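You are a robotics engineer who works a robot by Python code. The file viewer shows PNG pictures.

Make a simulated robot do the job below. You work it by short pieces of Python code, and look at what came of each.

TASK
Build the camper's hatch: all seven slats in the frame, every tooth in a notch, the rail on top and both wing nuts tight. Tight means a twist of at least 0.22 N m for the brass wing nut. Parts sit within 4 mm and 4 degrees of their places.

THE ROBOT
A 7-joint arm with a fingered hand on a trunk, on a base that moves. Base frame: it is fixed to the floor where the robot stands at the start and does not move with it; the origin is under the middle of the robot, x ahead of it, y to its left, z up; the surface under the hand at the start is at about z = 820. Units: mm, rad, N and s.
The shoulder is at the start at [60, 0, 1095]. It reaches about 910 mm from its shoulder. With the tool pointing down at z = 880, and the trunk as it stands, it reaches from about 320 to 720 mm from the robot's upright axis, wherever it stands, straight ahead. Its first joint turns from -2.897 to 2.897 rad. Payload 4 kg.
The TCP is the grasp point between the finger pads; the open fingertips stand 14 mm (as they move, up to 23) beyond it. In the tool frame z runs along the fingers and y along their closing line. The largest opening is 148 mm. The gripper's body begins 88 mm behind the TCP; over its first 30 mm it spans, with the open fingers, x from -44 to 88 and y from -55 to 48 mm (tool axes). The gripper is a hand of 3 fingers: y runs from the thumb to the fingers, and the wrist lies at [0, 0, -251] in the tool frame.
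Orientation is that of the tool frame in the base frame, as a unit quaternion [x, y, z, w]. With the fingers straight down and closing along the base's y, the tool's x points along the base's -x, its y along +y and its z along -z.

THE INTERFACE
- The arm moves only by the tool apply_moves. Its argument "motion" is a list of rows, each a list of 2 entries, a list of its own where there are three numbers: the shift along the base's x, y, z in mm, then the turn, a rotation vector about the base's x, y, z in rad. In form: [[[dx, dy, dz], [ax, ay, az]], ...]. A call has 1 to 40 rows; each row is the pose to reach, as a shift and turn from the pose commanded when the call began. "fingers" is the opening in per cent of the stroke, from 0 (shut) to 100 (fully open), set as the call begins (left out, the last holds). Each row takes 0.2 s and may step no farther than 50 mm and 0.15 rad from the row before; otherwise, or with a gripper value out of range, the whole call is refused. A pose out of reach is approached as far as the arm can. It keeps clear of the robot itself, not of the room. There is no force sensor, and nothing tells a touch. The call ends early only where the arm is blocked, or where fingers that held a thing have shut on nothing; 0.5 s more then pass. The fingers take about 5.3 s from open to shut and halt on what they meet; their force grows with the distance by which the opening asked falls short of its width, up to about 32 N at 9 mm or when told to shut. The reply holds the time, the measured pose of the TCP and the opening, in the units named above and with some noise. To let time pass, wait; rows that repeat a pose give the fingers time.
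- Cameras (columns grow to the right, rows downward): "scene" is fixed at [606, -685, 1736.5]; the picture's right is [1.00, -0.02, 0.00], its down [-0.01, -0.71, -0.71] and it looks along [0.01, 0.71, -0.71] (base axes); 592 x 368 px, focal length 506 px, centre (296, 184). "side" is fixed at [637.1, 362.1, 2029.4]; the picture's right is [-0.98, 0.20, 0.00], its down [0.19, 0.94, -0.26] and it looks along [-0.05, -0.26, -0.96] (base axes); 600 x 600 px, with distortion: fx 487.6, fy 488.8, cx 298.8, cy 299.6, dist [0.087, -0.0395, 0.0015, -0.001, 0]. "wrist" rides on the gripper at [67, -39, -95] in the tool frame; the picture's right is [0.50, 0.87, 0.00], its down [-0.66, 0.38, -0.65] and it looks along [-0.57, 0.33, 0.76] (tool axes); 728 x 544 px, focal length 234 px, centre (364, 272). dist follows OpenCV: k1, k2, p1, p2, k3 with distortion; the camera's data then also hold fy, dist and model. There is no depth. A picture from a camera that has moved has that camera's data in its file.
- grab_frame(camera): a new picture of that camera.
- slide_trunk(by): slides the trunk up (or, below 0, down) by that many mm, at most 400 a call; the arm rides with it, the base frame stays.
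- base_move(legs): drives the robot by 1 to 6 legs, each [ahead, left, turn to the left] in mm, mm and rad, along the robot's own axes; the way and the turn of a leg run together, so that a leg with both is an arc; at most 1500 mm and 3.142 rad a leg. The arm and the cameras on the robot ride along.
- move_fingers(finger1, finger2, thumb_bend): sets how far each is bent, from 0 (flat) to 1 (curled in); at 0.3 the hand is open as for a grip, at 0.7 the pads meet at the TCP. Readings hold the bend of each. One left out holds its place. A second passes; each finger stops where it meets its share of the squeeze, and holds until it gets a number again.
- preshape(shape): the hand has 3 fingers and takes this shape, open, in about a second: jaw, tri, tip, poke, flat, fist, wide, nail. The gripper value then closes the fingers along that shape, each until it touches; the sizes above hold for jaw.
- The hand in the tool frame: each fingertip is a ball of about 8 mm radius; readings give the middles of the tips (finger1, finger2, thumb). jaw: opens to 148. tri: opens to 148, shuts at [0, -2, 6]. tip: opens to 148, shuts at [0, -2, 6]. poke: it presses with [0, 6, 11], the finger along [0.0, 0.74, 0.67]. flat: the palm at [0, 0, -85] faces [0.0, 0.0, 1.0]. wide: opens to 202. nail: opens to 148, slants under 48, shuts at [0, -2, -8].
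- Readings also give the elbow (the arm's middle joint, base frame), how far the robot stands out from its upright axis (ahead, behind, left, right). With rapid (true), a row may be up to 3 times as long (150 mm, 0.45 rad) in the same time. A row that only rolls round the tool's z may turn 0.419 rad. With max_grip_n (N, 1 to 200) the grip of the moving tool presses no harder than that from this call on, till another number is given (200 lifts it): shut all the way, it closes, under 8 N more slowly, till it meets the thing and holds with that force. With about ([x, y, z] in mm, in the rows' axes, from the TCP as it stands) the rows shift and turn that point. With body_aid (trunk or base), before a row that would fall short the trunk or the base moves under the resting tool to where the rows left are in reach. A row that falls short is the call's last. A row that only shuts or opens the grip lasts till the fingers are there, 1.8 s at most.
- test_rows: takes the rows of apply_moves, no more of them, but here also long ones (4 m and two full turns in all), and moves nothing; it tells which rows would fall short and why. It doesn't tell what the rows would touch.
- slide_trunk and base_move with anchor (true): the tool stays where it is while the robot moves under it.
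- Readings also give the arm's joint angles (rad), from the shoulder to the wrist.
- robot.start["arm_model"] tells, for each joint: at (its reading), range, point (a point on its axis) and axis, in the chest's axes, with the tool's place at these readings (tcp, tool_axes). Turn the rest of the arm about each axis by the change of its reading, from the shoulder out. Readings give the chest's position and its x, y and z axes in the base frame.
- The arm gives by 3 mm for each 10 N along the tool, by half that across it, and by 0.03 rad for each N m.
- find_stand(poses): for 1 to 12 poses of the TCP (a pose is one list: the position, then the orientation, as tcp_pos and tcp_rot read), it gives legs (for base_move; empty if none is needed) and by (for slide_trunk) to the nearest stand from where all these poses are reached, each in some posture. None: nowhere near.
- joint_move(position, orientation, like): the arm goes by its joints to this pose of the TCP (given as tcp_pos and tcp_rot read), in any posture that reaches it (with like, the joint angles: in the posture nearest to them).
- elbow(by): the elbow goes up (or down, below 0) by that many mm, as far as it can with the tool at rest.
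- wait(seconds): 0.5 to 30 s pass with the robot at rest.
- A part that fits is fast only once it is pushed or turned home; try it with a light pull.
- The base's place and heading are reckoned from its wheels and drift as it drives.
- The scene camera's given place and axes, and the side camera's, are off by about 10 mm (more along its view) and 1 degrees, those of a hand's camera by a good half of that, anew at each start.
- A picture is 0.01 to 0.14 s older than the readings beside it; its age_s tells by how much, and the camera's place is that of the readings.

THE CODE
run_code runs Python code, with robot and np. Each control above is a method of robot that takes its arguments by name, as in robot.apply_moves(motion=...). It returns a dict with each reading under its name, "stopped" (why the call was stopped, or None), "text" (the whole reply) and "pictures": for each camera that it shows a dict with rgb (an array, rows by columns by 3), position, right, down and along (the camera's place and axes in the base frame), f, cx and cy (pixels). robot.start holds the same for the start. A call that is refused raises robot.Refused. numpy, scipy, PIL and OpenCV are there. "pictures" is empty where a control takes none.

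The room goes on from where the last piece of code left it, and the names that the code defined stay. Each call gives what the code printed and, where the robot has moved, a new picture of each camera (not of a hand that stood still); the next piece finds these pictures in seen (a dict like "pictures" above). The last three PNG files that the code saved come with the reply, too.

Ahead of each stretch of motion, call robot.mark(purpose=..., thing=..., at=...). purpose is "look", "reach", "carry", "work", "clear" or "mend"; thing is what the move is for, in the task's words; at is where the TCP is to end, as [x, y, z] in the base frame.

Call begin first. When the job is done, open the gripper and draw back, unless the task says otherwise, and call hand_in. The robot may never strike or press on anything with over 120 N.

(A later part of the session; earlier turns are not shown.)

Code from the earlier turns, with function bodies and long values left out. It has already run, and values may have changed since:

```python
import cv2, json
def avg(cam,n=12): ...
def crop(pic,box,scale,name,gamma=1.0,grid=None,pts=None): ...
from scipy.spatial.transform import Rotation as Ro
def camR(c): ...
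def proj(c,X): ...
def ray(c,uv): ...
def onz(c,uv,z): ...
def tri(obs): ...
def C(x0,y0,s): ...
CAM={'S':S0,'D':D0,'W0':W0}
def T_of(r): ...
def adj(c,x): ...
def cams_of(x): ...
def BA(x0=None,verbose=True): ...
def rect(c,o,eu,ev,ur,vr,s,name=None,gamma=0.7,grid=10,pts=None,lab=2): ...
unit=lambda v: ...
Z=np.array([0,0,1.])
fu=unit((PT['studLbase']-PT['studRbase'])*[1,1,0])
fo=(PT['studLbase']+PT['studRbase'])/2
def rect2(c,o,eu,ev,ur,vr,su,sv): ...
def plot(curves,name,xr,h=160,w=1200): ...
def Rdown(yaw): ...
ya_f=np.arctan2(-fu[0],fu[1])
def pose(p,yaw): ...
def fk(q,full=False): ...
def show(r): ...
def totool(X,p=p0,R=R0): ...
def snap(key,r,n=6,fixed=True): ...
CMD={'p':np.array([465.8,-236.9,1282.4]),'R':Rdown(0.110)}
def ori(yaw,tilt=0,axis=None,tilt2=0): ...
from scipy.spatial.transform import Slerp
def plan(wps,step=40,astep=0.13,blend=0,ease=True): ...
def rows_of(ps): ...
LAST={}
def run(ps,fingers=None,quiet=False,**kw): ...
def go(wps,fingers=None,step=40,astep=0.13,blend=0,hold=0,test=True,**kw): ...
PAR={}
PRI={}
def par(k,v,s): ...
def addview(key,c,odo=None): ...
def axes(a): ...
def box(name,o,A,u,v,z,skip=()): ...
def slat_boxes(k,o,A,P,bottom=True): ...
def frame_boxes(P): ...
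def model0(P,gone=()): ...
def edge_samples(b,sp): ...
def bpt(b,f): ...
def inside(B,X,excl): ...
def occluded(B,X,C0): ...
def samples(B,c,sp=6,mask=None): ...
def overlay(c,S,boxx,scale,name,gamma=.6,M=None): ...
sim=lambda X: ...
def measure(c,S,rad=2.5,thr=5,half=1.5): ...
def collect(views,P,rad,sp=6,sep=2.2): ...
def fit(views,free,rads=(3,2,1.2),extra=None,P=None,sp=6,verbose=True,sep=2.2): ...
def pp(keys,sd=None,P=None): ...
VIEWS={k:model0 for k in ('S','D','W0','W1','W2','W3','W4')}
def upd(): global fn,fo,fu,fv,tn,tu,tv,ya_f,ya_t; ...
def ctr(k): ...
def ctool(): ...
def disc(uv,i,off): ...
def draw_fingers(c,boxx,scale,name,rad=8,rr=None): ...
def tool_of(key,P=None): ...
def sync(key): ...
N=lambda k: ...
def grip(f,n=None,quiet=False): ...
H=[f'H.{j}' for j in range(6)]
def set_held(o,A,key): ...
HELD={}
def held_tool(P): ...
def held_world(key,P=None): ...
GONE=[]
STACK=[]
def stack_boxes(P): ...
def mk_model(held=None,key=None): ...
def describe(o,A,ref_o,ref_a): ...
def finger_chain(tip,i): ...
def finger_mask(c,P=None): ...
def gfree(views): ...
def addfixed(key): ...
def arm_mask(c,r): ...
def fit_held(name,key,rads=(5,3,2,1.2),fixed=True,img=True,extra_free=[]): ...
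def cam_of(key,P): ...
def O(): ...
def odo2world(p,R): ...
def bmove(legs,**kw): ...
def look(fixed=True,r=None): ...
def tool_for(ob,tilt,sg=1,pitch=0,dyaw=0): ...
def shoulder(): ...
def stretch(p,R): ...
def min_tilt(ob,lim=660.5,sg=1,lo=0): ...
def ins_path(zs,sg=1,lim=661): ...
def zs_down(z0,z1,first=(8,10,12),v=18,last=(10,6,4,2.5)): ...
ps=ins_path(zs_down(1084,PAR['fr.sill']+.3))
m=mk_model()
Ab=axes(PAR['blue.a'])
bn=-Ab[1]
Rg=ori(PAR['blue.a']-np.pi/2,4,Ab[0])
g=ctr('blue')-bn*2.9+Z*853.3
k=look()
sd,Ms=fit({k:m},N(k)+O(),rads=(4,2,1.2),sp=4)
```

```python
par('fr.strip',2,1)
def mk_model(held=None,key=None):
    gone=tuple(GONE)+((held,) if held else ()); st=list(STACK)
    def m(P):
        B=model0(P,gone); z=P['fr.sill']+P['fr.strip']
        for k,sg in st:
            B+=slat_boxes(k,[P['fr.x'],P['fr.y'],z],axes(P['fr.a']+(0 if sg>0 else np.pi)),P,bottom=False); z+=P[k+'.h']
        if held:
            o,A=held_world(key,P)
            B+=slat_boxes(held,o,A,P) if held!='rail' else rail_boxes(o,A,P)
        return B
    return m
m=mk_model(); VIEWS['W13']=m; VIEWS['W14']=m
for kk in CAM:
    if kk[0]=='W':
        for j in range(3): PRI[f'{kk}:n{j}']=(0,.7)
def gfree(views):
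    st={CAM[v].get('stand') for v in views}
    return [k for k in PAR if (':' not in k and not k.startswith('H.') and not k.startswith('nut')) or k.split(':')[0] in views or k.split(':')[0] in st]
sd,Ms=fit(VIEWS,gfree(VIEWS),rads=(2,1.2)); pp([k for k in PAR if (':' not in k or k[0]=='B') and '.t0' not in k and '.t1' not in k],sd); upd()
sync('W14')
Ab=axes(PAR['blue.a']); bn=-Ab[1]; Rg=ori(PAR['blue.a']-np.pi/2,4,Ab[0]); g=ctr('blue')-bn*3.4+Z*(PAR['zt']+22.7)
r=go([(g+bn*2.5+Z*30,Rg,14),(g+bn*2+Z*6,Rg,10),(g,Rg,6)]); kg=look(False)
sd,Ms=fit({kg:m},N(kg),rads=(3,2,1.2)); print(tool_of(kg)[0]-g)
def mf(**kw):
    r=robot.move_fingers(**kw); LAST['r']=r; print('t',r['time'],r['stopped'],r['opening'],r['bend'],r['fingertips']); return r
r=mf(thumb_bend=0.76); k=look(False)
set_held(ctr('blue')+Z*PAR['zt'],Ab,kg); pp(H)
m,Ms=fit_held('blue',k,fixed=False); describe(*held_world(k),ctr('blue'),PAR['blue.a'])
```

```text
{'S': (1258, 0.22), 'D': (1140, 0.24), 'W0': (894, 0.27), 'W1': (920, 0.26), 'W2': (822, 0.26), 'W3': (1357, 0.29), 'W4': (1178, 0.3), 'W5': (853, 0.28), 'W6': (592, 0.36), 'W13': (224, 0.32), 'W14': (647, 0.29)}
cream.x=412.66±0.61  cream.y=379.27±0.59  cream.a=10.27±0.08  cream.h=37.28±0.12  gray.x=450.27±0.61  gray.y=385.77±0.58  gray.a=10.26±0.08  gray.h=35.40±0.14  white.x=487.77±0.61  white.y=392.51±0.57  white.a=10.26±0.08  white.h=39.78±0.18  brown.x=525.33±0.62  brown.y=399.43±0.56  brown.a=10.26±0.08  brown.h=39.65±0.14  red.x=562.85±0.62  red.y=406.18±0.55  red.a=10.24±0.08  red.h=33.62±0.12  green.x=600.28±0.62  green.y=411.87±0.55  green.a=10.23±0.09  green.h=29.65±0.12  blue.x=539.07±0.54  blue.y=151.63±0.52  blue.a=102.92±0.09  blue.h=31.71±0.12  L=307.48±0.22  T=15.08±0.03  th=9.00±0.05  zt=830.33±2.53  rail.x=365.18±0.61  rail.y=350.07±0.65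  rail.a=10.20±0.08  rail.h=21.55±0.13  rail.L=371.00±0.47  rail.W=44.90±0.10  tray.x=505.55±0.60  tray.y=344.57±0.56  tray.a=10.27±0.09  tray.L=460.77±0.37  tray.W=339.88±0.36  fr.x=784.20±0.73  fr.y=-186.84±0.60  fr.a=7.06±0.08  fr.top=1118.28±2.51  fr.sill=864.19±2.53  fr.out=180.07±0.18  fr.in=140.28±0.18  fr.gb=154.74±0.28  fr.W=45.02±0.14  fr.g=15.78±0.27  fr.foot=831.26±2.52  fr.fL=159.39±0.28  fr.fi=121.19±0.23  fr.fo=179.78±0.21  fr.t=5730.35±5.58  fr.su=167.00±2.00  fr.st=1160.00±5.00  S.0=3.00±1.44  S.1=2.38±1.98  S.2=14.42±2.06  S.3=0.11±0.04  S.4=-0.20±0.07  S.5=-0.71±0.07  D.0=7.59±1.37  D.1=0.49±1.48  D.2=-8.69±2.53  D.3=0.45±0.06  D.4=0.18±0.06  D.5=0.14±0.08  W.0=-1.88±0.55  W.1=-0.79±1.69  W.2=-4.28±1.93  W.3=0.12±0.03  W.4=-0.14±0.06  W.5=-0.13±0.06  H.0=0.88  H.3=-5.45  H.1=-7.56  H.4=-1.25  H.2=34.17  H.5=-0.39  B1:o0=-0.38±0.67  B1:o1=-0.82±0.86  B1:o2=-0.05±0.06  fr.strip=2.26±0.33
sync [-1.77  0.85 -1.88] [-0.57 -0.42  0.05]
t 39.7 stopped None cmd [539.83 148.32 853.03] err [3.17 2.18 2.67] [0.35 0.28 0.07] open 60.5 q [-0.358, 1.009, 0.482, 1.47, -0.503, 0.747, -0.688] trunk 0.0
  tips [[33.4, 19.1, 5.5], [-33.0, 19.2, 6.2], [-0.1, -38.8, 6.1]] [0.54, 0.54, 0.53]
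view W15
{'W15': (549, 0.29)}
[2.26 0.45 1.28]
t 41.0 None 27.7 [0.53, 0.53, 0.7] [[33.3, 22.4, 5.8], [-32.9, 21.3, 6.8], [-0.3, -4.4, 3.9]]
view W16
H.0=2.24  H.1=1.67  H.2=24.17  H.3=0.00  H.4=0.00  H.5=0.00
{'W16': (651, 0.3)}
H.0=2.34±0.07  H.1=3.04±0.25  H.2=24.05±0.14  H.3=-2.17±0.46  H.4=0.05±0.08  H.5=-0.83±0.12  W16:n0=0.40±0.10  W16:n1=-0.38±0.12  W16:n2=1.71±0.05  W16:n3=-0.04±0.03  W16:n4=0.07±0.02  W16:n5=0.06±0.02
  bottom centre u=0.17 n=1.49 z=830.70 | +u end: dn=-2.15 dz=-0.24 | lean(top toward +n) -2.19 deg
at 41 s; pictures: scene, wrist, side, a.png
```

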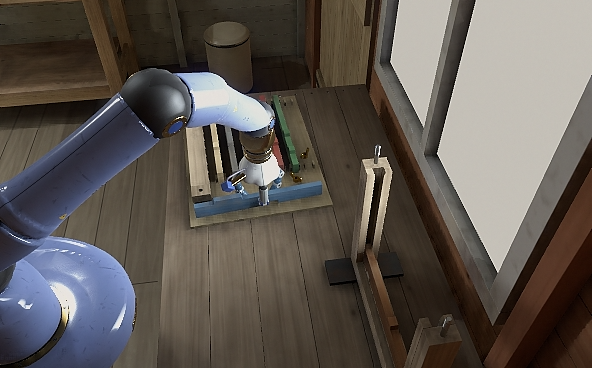

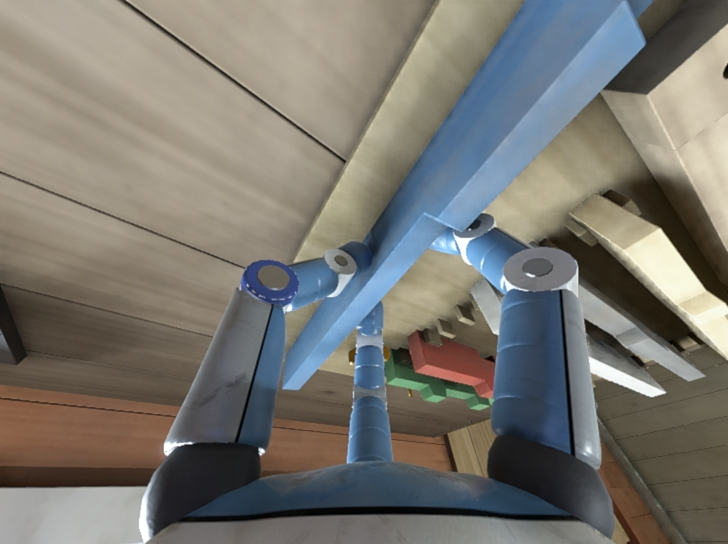

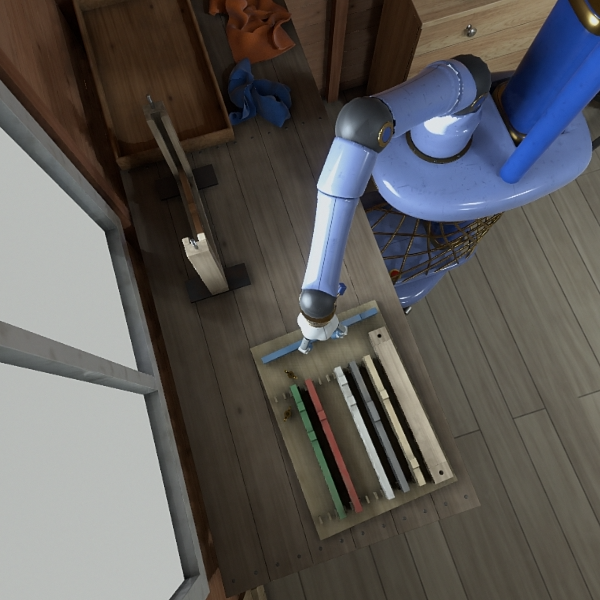

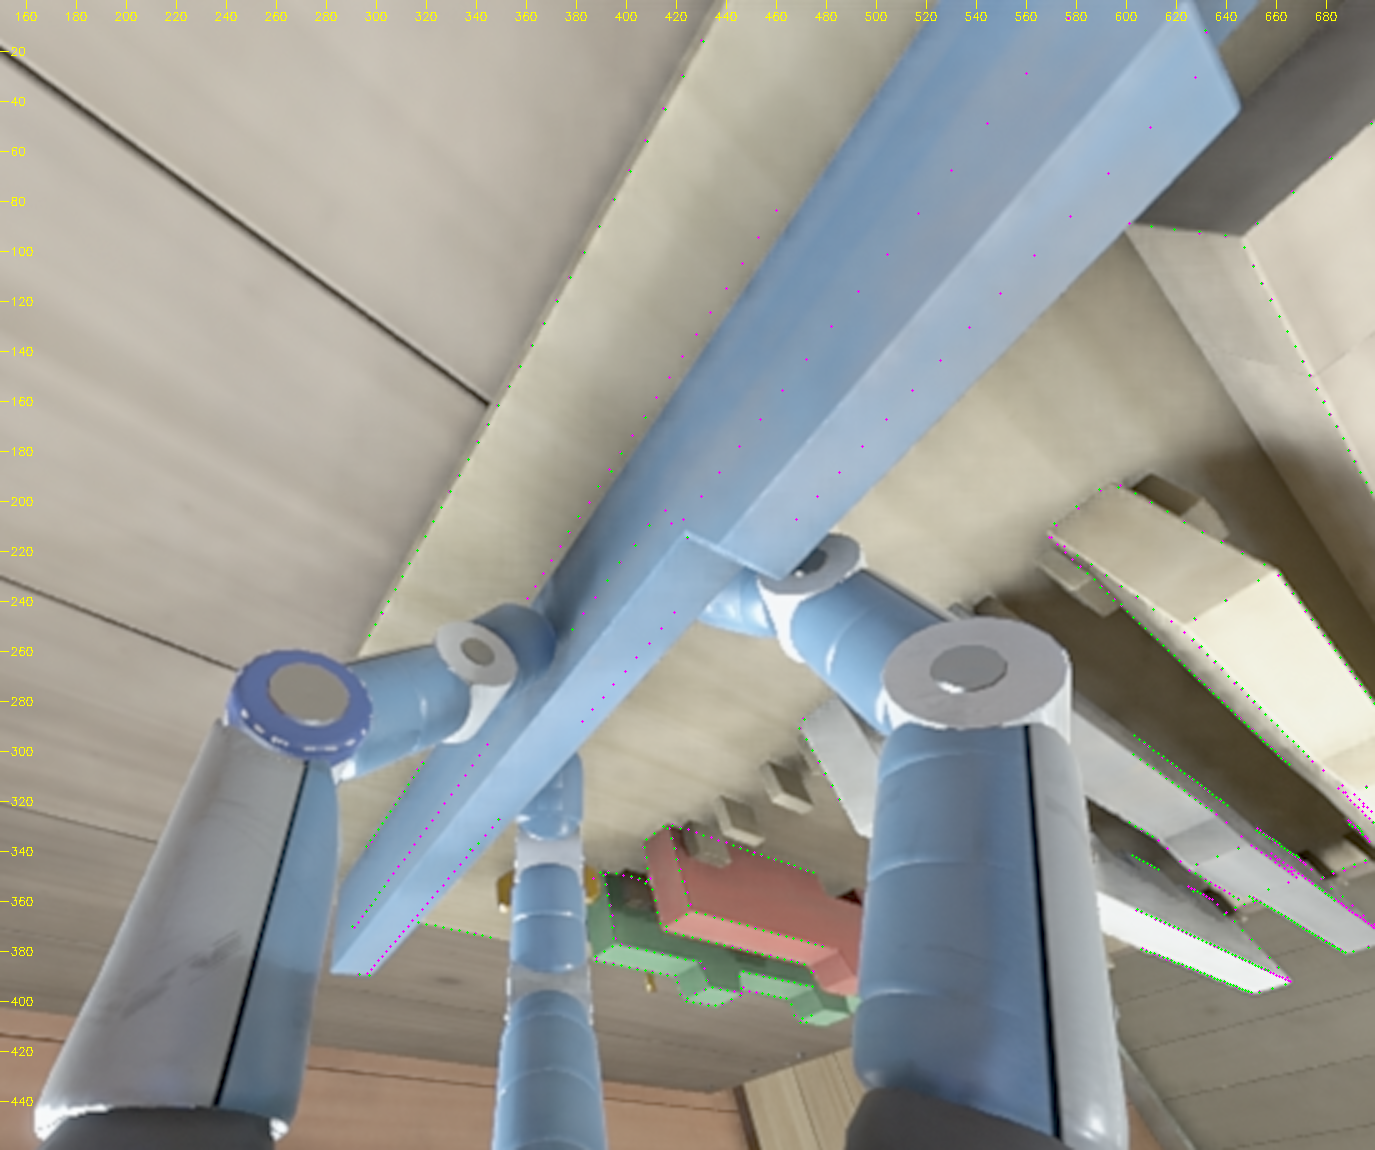

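```python
from scipy.optimize import differential_evolution
from scipy.ndimage import map_coordinates
def held_boxes(name,o,A,P): return slat_boxes(name,o,A,P) if name!='rail' else rail_boxes(o,A,P)
def coarse_held(name,key,rng=(3,6,4,.15,.04,.04)):
    c=dict(ctool()); c['rgb']=CAM[key]['rgb']; img=cv2.GaussianBlur(CAM[key]['f32']**.7,(0,0),1.3)
    gx=cv2.Sobel(img,cv2.CV_32F,1,0); gy=cv2.Sobel(img,cv2.CV_32F,0,1)
    if 'mask' not in CAM[key]: CAM[key]['mask']=finger_mask(CAM[key])
    o,A=held_tool(PAR); B=held_boxes(name,o,A,PAR); S=samples(B,c,3,CAM[key]['mask'])
    Xl=(np.array([bpt(B[j],f) for j,f in zip(S['j'],S['f'])])-o)@A.T; x0=np.array([PAR[k] for k in H]); hh=PAR[name+'.h']*.7
    def pose_(x):
        A2=HELD['A0']@Ro.from_rotvec(x0[3:]+x[3:]).as_matrix().T; return x0[:3]+x[:3]+hh*(A[2]-A2[2]),A2
    def cost(x):
        o2,A2=pose_(x); uv=proj(c,o2+Xl@A2).astype(np.float32)[None]
        a=cv2.remap(gx,uv[...,0],uv[...,1],cv2.INTER_LINEAR)[0]; b=cv2.remap(gy,uv[...,0],uv[...,1],cv2.INTER_LINEAR)[0]
        return -np.mean(np.sqrt(np.linalg.norm(a*S['n'][:,:1]+b*S['n'][:,1:],axis=1)))
    s=differential_evolution(cost,[(-v,v) for v in rng],popsize=25,maxiter=80,seed=0,tol=1e-4,polish=False)
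    for k_,v in zip(H,np.r_[pose_(s.x)[0],x0[3:]+s.x[3:]]): PAR[k_]=v; PRI[k_]=(v,PRI[k_][1])
    print('coarse',round(-cost(np.zeros(6)),2),'->',round(-s.fun,2),s.x[:3],np.degrees(s.x[3:]))
def plan(wps,step=40,astep=0.13,blend=0,ease=True):
    P_=[CMD['p']]+[np.asarray(w[0],float) for w in wps]; Rs=[CMD['R']]
    for w in wps: Rs.append(w[1] if len(w)>1 and w[1] is not None else Rs[-1])
    steps=[w[2] if len(w)>2 else step for w in wps]
    T=np.r_[0,np.cumsum([max(np.linalg.norm(P_[i+1]-P_[i])/steps[i],(Rs[i+1]*Rs[i].inv()).magnitude()/astep,1e-3) for i in range(len(wps))])]
    sl=Slerp(T,Ro.concatenate(Rs)); P_=np.array(P_)
    pos=lambda t: np.array([np.interp(t,T,P_[:,k]) for k in range(3)]).T
    if ease and T[-1]>5:
        w=np.r_[.5,np.ones(int(np.ceil(T[-1]-1.75))),.7,.4,.15]
    elif ease and T[-1]>2.5:
        n=int(np.ceil(T[-1]+1)); w=np.ones(n); w[0]=w[-1]=.5
    else: w=np.ones(max(1,int(np.ceil(T[-1]))))
    ts=np.minimum(np.cumsum(w)/w.sum()*T[-1],T[-1]); out=[]
    for t in ts:
        b=min(blend,t,T[-1]-t)
        out.append((pos(t+np.linspace(-b,b,11)).mean(0),sl(t)))
    return out
PAR['H.1']=7
coarse_held('blue',k); m,Ms=fit_held('blue',k,rads=(2,1.2),fixed=False); describe(*held_world(k),ctr('blue'),PAR['blue.a'])
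```

```text
coarse 3.09 -> 4.64 [-0.03 -0.34 -0.04] [ 6.73 -0.18  1.09]
{'W16': (764, 0.27)}
H.0=2.57±0.18  H.1=4.21±0.16  H.2=24.16±0.27  H.3=4.83±0.23  H.4=-0.27±0.15  H.5=0.34±0.11  W16:n0=0.40±0.10  W16:n1=-0.38±0.12  W16:n2=1.71±0.05  W16:n3=-0.04±0.03  W16:n4=0.08±0.02  W16:n5=0.06±0.02
  bottom centre u=0.41 n=2.67 z=830.68 | +u end: dn=0.94 dz=-0.83 | lean(top toward +n) 4.82 deg
at 41 s; pictures: a.png
```

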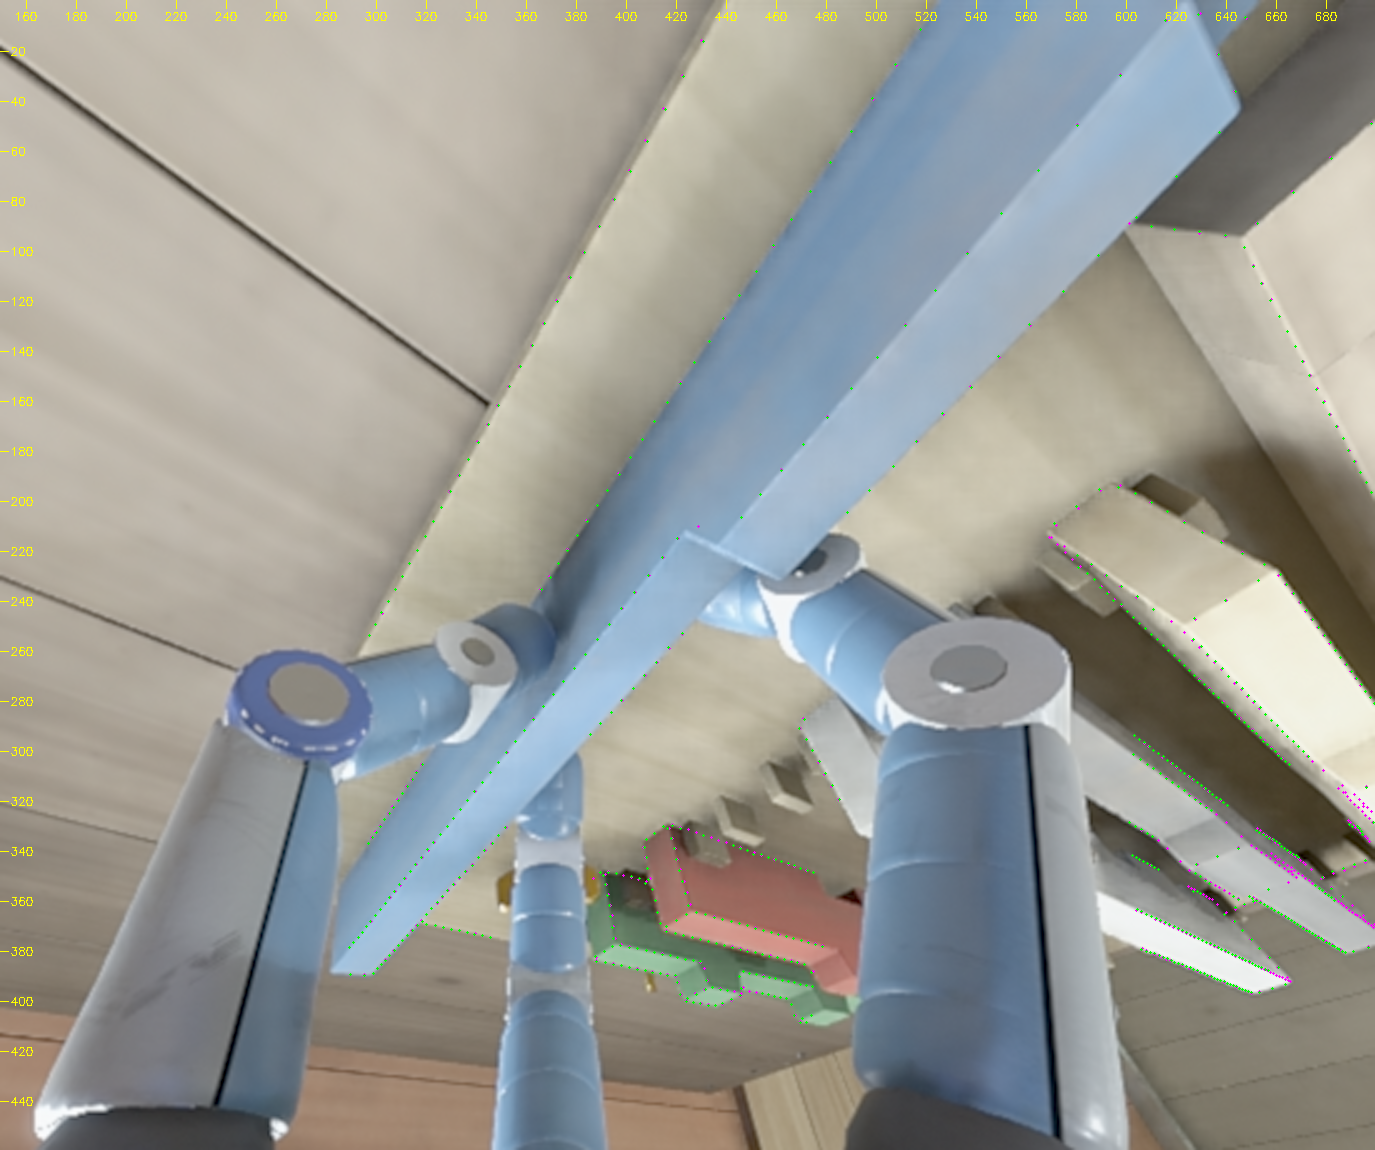

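```python
def static_boxes(held=None):
    g0=list(GONE); 
    if held: GONE.append(held)
    B=mk_model()(PAR); GONE[:]=g0
    for s in (1,-1): B.append(box('stud',fo,axes(ya_f),(s*167.5-4,s*167.5+4),(-4,4),(PAR['fr.top'],1158.5)))
    return B
def clearance(ps,held=None,skip=0):
    B=static_boxes(held); pts=[]
    if held:
        o,A=held_tool(PAR); b=held_boxes(held,o,A,PAR)[0]
        pts=[bpt(b,f) for f,_,_,_ in edge_samples(dict(b,skip=()),8)]; pts=np.vstack(pts); rad=np.zeros(len(pts))
    hp=[np.array([75,-43,-107.])]; hr=[22]
    for i,tip in enumerate(LAST['r']['fingertips']):
        ch=finger_chain(tip,i); hp+=ch; hr+=[20,13,11,8]
    pts=np.vstack([pts,hp]) if held else np.array(hp); rad=np.r_[rad,hr] if held else np.array(hr)
    out=[]
    for p,R in ps[skip:]:
        X=p+R.apply(pts); best=(1e9,'')
        for b in B:
            l=(X-b['o'])@b['A'].T; d=(np.linalg.norm(np.maximum(np.maximum(b['lo']-l,l-b['hi']),0),axis=1)-rad).min()
            if d<best[0]: best=(round(d),b['name'])
        out.append(best)
    return out
robot.mark(purpose="carry",thing="blue slat",at=list(fo+Z*930))
sync(k)
pre,Rp=tool_for(fo-fn*50+Z*1128,0); sl=Slerp([0,1],Ro.concatenate([CMD['R'],Rp]))
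wps=[(CMD['p']+Z*65,None,22),(np.array([570,0,1020.]),sl(.5)),(pre-fn*50+fu*20-Z*5,Rp),(pre,Rp)]
ps=plan(wps,36,.13,1.2); print(clearance(ps,'blue'))
assert min(c[0] for c in clearance(ps,'blue',2))>10
r=go(wps,step=36,blend=1.2)
k=look(); coarse_held('blue',k,(2,2,2,.06,.02,.02)); m,Ms=fit_held('blue',k,rads=(3,2,1.2),extra_free=O()); describe(*held_world(k),fo,ya_f)
print(stretch(*tool_for(fo+Z*1123,0)))
```

```text
sync [2.14 0.55 1.43] [ 0.25  0.17 -0.09]
[(10, 'tray'), (32, 'tray'), (50, 'rail'), (65, 'rail'), (78, 'rail'), (91, 'postL'), (55, 'postL'), (34, 'postL'), (36, 'postL'), (48, 'cheekNL'), (76, 'cheekNL'), (84, 'cheekNL'), (89, 'cheekNL'), (100, 'cheekNL'), (86, 'cheekNL'), (71, 'cheekNR'), (57, 'cheekNL'), (39, 'postL'), (27, 'cheekNR'), (22, 'cheekNL')]
t 45.6 stopped None cmd [ 727.01 -196.72 1151.17] err [2.39 0.02 0.53] [ 0.   -0.03 -0.09] open 27.5 q [0.148, 0.527, 0.185, 1.251, -0.089, 1.21, 0.01] trunk 0.0
  tips [[33.1, 24.4, 7.2], [-32.4, 24.6, 5.7], [0.1, -2.2, 3.6]] [0.52, 0.52, 0.72]
view W17
coarse 1.43 -> 4.2 [-1.2  2.  -2. ] [ 1.6  -0.19 -0.11]
{'W17': (653, 0.41), 'SW17': (814, 0.32), 'DW17': (1478, 0.25)}
H.0=2.33±0.13  H.1=6.68±0.15  H.2=23.90±0.20  H.3=6.96±0.23  H.4=-0.72±0.09  H.5=0.23±0.07  W17:n0=-0.28±0.66  W17:n1=-0.20±0.49  W17:n2=0.57±0.48  W17:n3=-0.07±0.03  W17:n4=-0.03±0.05  W17:n5=-0.00±0.05  B1:o0=0.06±0.71  B1:o1=-2.69±1.06  B1:o2=-0.05±0.07
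  bottom centre u=-2.84 n=-47.22 z=1129.73 | +u end: dn=-0.20 dz=-1.09 | lean(top toward +n) 2.03 deg
609.0746916420073
at 46 s; pictures: scene, wrist, side, a.png
```

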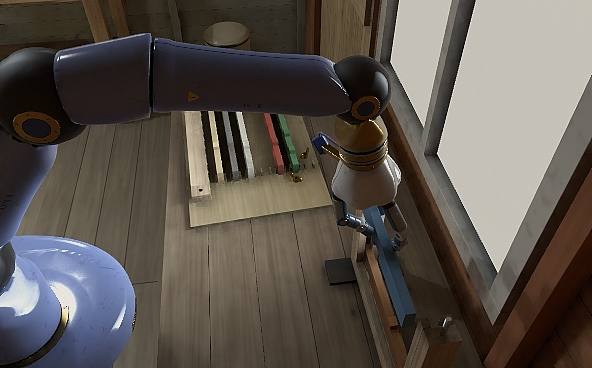

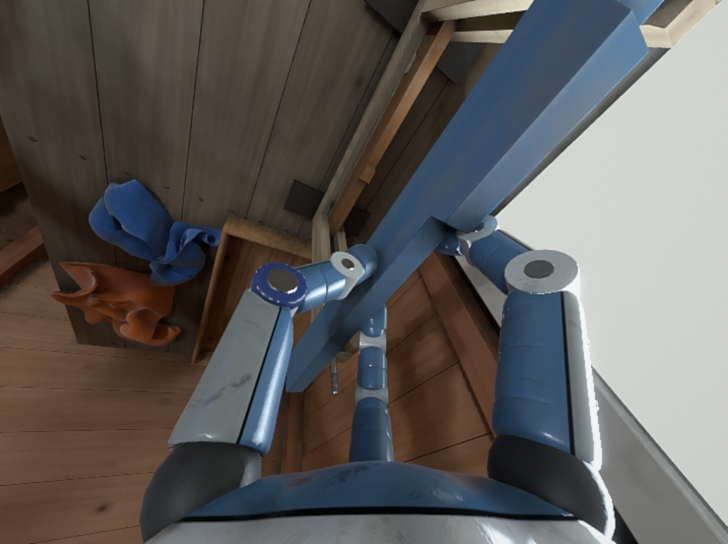

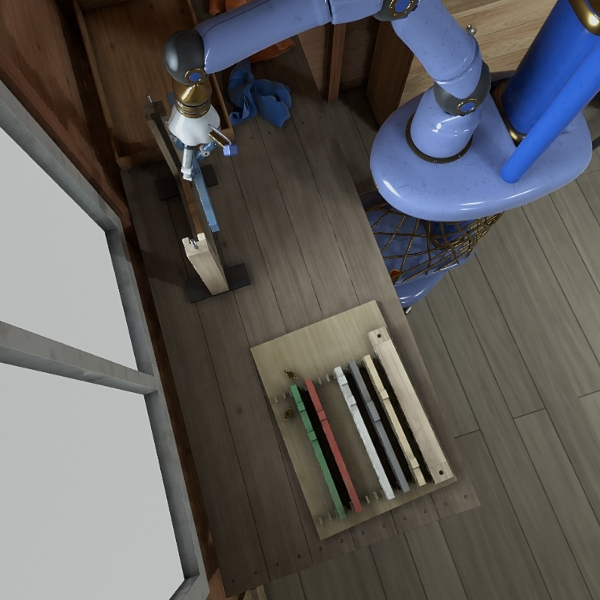

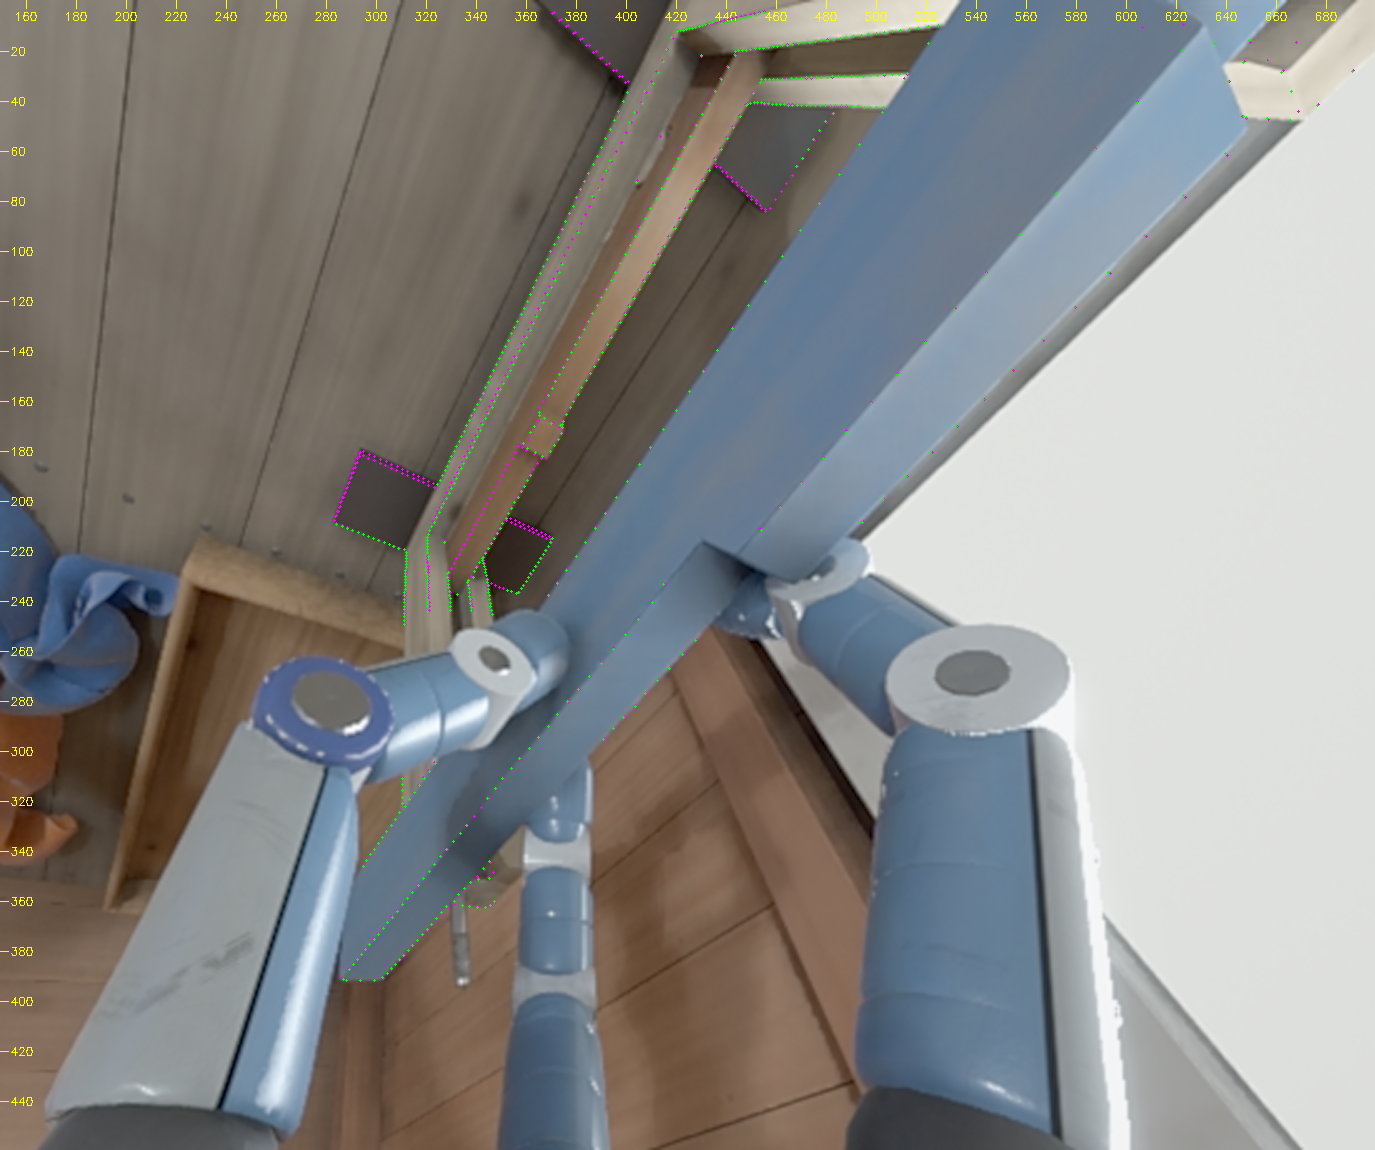

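```python
sync(k)
r=go([tool_for(fo-fn*12+Z*1125,0)+(15,),tool_for(fo+Z*1123,0)+(6,)])
k=look(); m,Ms=fit_held('blue',k,rads=(4,2,1.2),extra_free=O()); describe(*held_world(k),fo,ya_f)
```

```text
sync [ 0.65 -2.56  1.07] [ 0.06 -0.09 -0.  ]
t 47.0 stopped None cmd [ 773.42 -190.9  1145.11] err [ 0.18  2.2  -0.51] [-0.21  0.18  0.16] open 27.5 q [0.119, 0.672, 0.178, 1.037, -0.101, 1.248, 0.014] trunk 0.0
  tips [[33.1, 24.4, 7.2], [-32.4, 24.6, 5.7], [0.1, -2.2, 3.6]] [0.52, 0.52, 0.72]
view W18
{'W18': (626, 0.39), 'SW18': (899, 0.3), 'DW18': (1267, 0.24)}
H.0=2.08±0.13  H.1=6.72±0.15  H.2=23.60±0.21  H.3=6.71±0.21  H.4=-0.50±0.10  H.5=0.08±0.07  W18:n0=-0.22±0.66  W18:n1=0.31±0.52  W18:n2=0.13±0.52  W18:n3=-0.10±0.04  W18:n4=0.01±0.05  W18:n5=0.06±0.05  B1:o0=-0.01±0.71  B1:o1=-3.21±1.08  B1:o2=0.07±0.07
  bottom centre u=0.44 n=0.02 z=1123.04 | +u end: dn=-0.76 dz=0.06 | lean(top toward +n) -0.22 deg
at 47 s; pictures: scene, wrist, side, a.png
```

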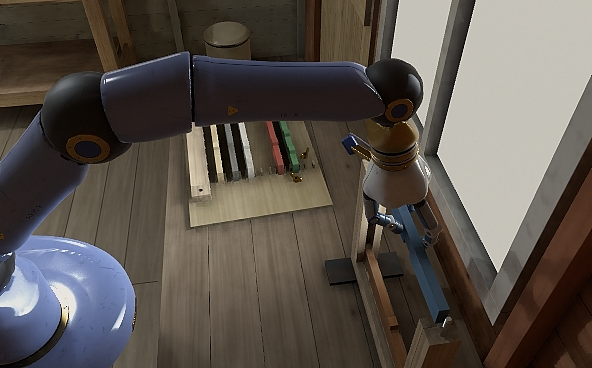

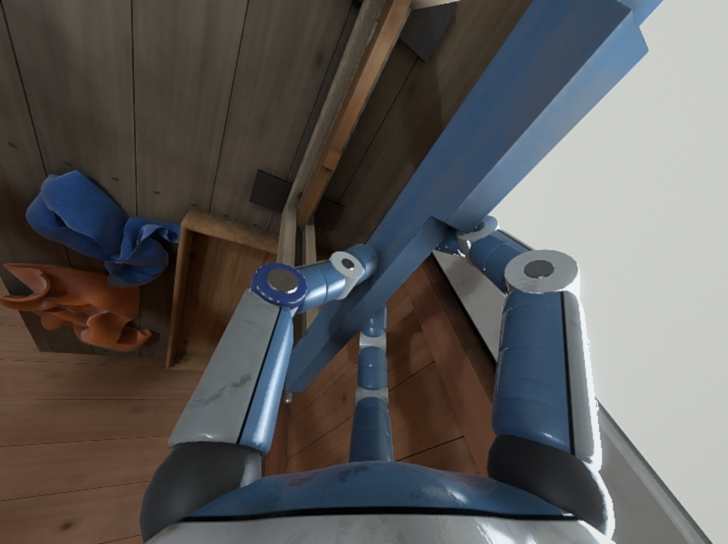

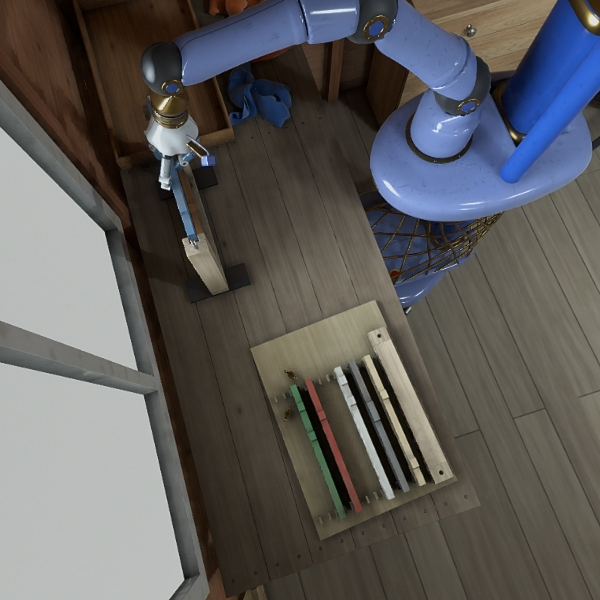

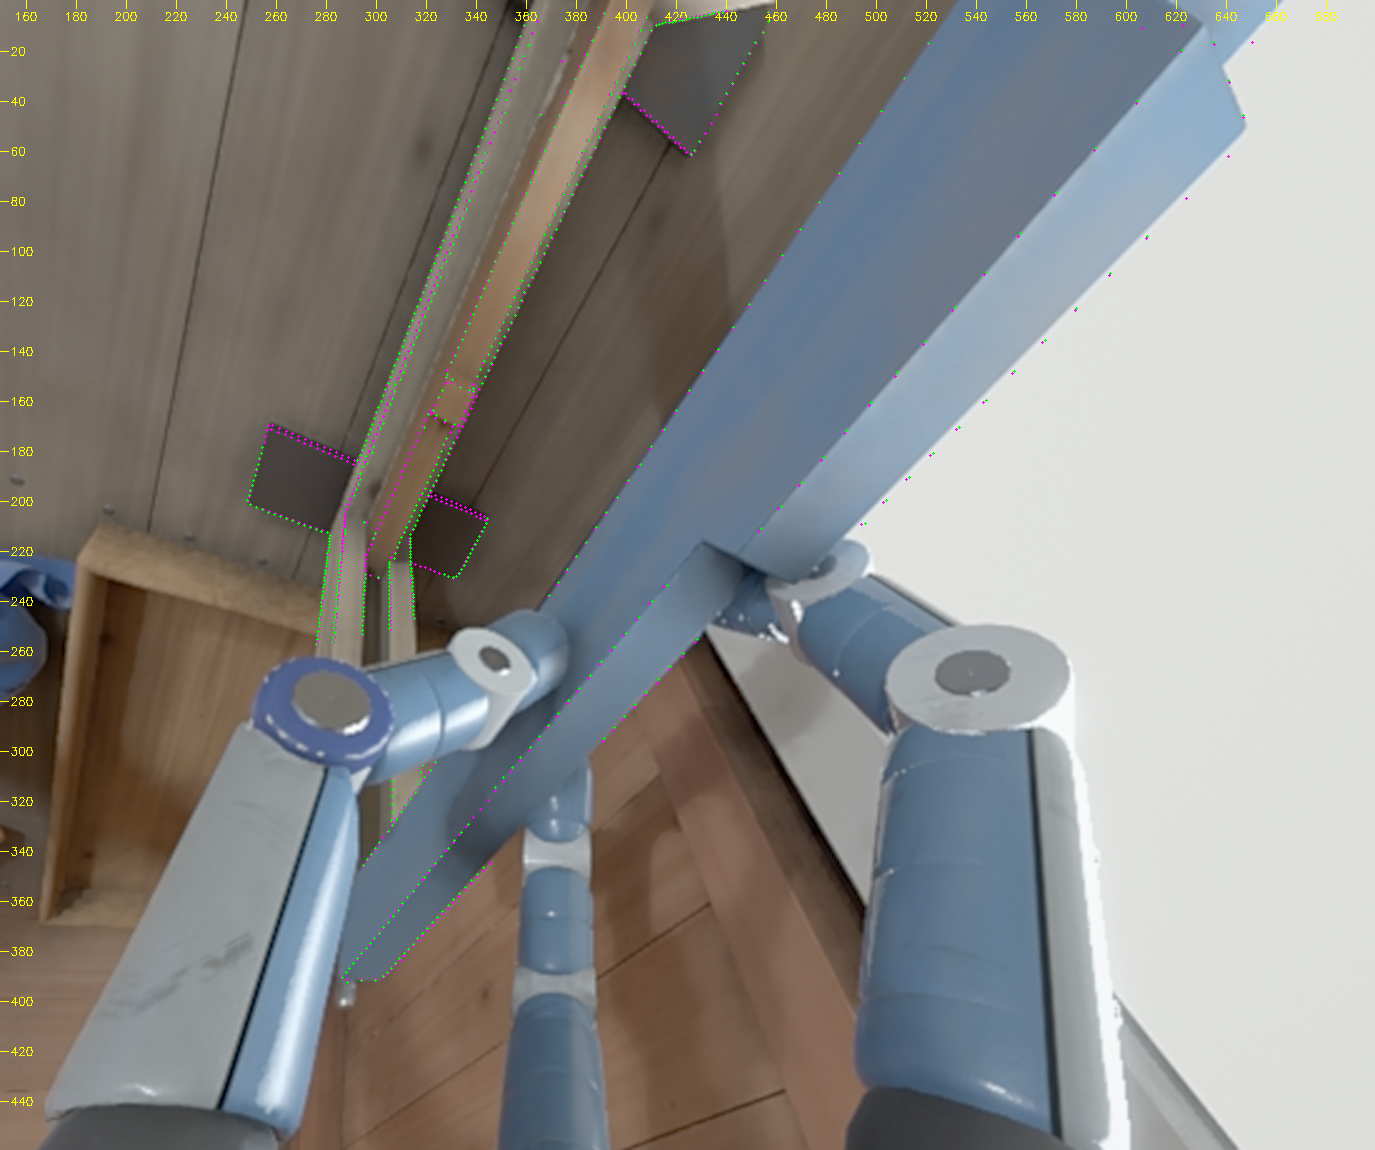

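```python
def stack_top(): return PAR['fr.sill']+PAR['fr.strip']+sum(PAR[k+'.h'] for k,s in STACK)
def insert(name,k,sg=1):
    sync(k); h0=np.array([PAR[x] for x in H]); zt_=stack_top()
    zs=[z for z in [1120,1117,1114,1110,1105,1100] if z>zt_+8]
    ps=ins_path(zs,sg); assert 'every row' in robot.test_rows(motion=rows_of(ps))['text']
    run(ps); k=look(); fit_held(name,k,rads=(5,3,1.2),extra_free=O()); o,A=held_world(k); describe(o,A,fo,ya_f)
    h1=np.array([PAR[x] for x in H])
    if abs(o[2]-zs[-1])>2.5 or abs(h1[2]-h0[2])>2 or abs(h1[4]-h0[4])>.02 or LAST['q']>.6: raise RuntimeError('check entry')
    sync(k); ps=ins_path(zs_down(zs[-1],zt_-.2,v=20),sg); assert 'every row' in robot.test_rows(motion=rows_of(ps))['text']
    run(ps); k=look(); fit_held(name,k,rads=(5,3,1.2),extra_free=O()); describe(*held_world(k),fo,ya_f); print('seat at',zt_)
    return k
def fit_held(name,key,rads=(5,3,2,1.2),fixed=True,img=True,extra_free=[]):
    m=mk_model(name,key); V={key:m}
    if fixed:
        addfixed(key); V['S'+key]=m; V['D'+key]=m
    sd,Ms=fit(V,N(key)+H+extra_free,rads=rads,sp=4); pp(H+extra_free,sd)
    B=m(PAR); S=samples(B,cam_of(key,PAR),4,CAM[key]['mask']); js=[j for j,b in enumerate(B) if b['name'].startswith(name)]
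    good=(np.isin(Ms[key]['j'],js)&(np.abs(Ms[key]['res'])<.8)).sum(); LAST['q']=1-good/max(1,np.isin(S['j'],js).sum()); print('  unmatched share',round(LAST['q'],2))
    if img: overlay(CAM[key],S,(150,0,700,460),2,'a.png',M=Ms[key]['m'])
    return m,Ms
k=insert('blue',k)
```

```text
sync [-0.03  0.74 -0.25] [-0.17  0.01  0.11]
t 48.6 stopped None cmd [ 773.49 -190.53 1121.86] err [ 0.81  1.23 -0.16] [ 0.08 -0.04 -0.31] open 27.5 q [0.119, 0.679, 0.173, 1.094, -0.103, 1.182, 0.024] trunk 0.0
  tips [[33.1, 24.4, 7.2], [-32.4, 24.6, 5.7], [0.2, -3.0, 3.8]] [0.52, 0.52, 0.72]
view W19
{'W19': (570, 0.47), 'SW19': (776, 0.31), 'DW19': (1273, 0.25)}
H.0=2.40±0.16  H.1=6.41±0.15  H.2=23.93±0.22  H.3=7.42±0.24  H.4=-0.65±0.11  H.5=-0.10±0.07  B1:o0=1.09±0.71  B1:o1=-2.96±1.09  B1:o2=0.00±0.07
  unmatched share 0.22
  bottom centre u=-0.06 n=0.51 z=1099.31 | +u end: dn=0.08 dz=-0.28 | lean(top toward +n) 0.54 deg
sync [ 0.71 -0.28 -0.34] [ 0.08 -0.16 -0.2 ]
t 51.9 stopped None cmd [ 773.49 -190.88  928.  ] err [-1.19  2.98  0.6 ] [ 0.26  0.1  -0.11] open 27.7 q [0.112, 0.876, 0.14, 1.36, -0.12, 0.712, 0.04] trunk 0.0
  tips [[33.1, 24.4, 7.2], [-32.4, 24.6, 5.7], [-0.4, -2.3, 3.0]] [0.52, 0.52, 0.72]
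view W20
{'W20': (229, 0.38), 'SW20': (467, 0.29), 'DW20': (1315, 0.23)}
H.0=2.05±0.50  H.1=6.00±0.87  H.2=22.98±0.81  H.3=8.62±0.75  H.4=-0.70±0.35  H.5=-0.31±0.33  B1:o0=0.56±0.78  B1:o1=-4.06±1.19  B1:o2=0.04±0.08
  unmatched share 0.32
  bottom centre u=0.74 n=-1.36 z=908.19 | +u end: dn=-0.63 dz=0.24 | lean(top toward +n) 1.26 deg
seat at 906.100053800284
at 52 s; pictures: scene, wrist, side, a.png
```

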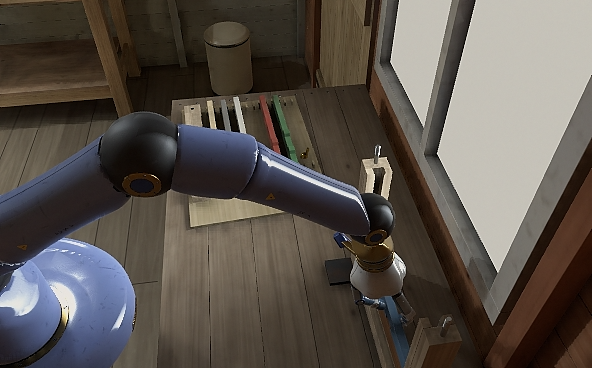

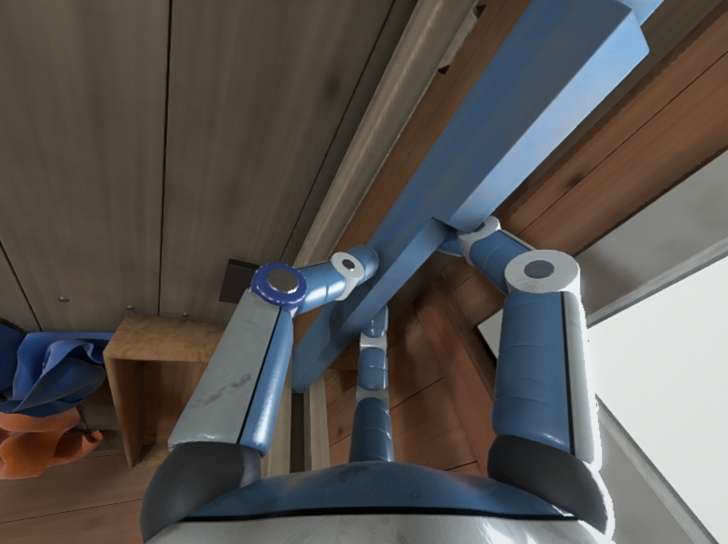

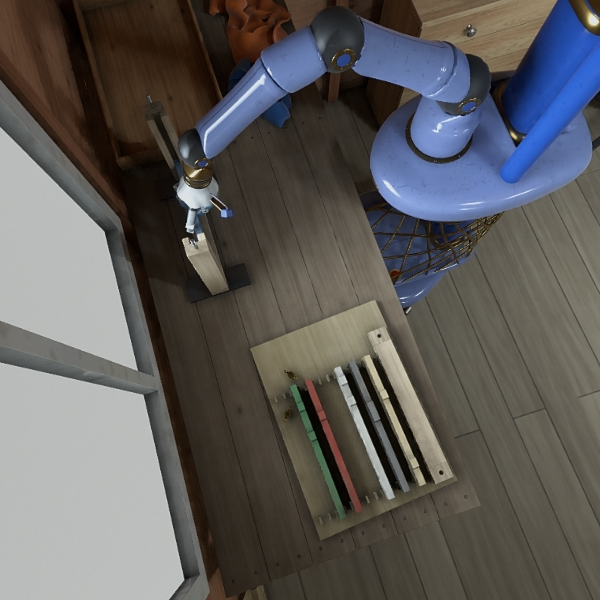

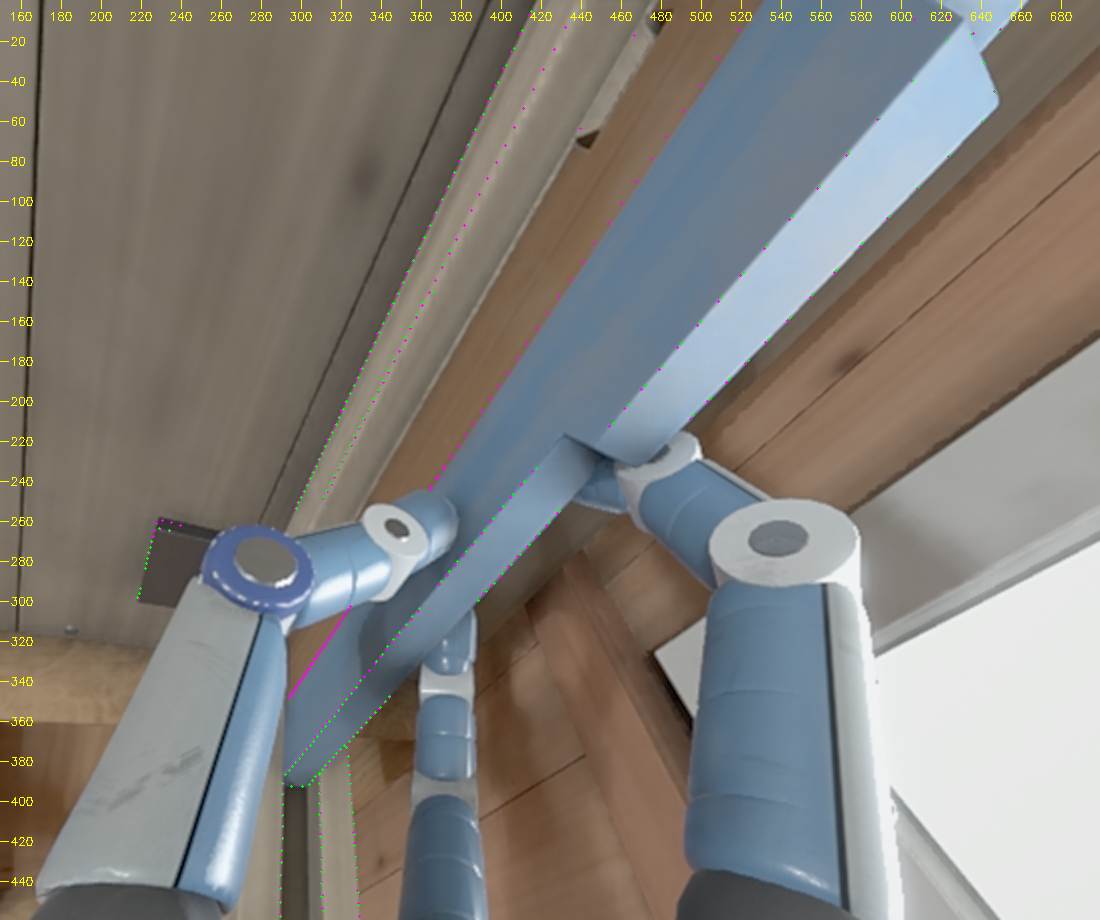

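```python
def release(name,sg,f=41,back=None):
    end=fo-fn*130+Z*(CMD['p'][2]+55)+fu*20 if back is None else back
    robot.mark(purpose="clear",thing=name+" slat",at=list(end))
    grip(f); GONE.append(name); STACK.append((name,sg))
    go([(CMD['p']+Z*38+fn*3,None,16),(end,None,30)],blend=1)
    k=look(); m=mk_model(); addfixed(k)
    sd,Ms=fit({k:m,'S'+k:m,'D'+k:m},N(k)+O(),rads=(3,2,1.2),sp=4); pp(O(),sd); VIEWS[k]=m
    show_stack(k); return k
def show_stack(k,name='a.png'):
    zs=PAR['fr.sill']+PAR['fr.strip']+np.r_[0,np.cumsum([PAR[n+'.h'] for n,s in STACK])]
    rect(cam_of(k,PAR),fo-fn*7.5,-fu,Z,(-170,170),(850,int(zs[-1])+25),3.5,name,pts=[(u,z) for u in (-135,-5,135) for z in zs])
k=release('blue',1,f=60)
b=np.array(LAST['r']['robot x, y, heading']); hx=np.array([np.cos(b[2]),np.sin(b[2]),0]); hy=np.cross(Z,hx); b1=np.array([b[0],b[1],0])
for l in (300,225,150,75,-75,-150,-225,-300):
    print(l,robot.find_stand(poses=[pose(b1+hx*697+hy*l+Z*890,ya_f-np.pi/2)])['text'].replace('\n',' '))
```

```text
t 53.6 stopped None cmd [ 773.49 -190.88  928.  ] err [-1.09  2.88  0.2 ] [ 0.35  0.03 -0.1 ] open 106.8 q [0.112, 0.876, 0.14, 1.36, -0.12, 0.71, 0.038] trunk 0.0
  tips [[54.9, 31.9, 5.5], [-56.0, 30.8, 5.9], [-0.5, -51.7, 5.2]] [0.4, 0.39, 0.44]
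t 55.8 stopped None cmd [ 652.73 -182.97  983.  ] err [-1.23  1.67 -0.5 ] [ 0.2  -0.14 -0.12] open 89.1 q [0.134, 0.489, 0.182, 1.894, -0.126, 0.564, 0.106] trunk 0.0
  tips [[45.9, 25.9, 6.1], [-45.0, 26.4, 6.5], [-0.5, -51.7, 5.2]] [0.46, 0.46, 0.46]
view W21
{'W21': (479, 0.34), 'SW21': (941, 0.25), 'DW21': (1495, 0.22)}
B1:o0=0.23±0.71  B1:o1=-2.64±1.10  B1:o2=-0.04±0.08
300 legs: None by: None
225 legs: None by: None
150 legs: None by: None
75 legs: None by: None
-75 legs: None by: None
-150 legs: None by: None
-225 legs: None by: None
-300 legs: None by: None
at 56 s; pictures: scene, wrist, side, a.png
```

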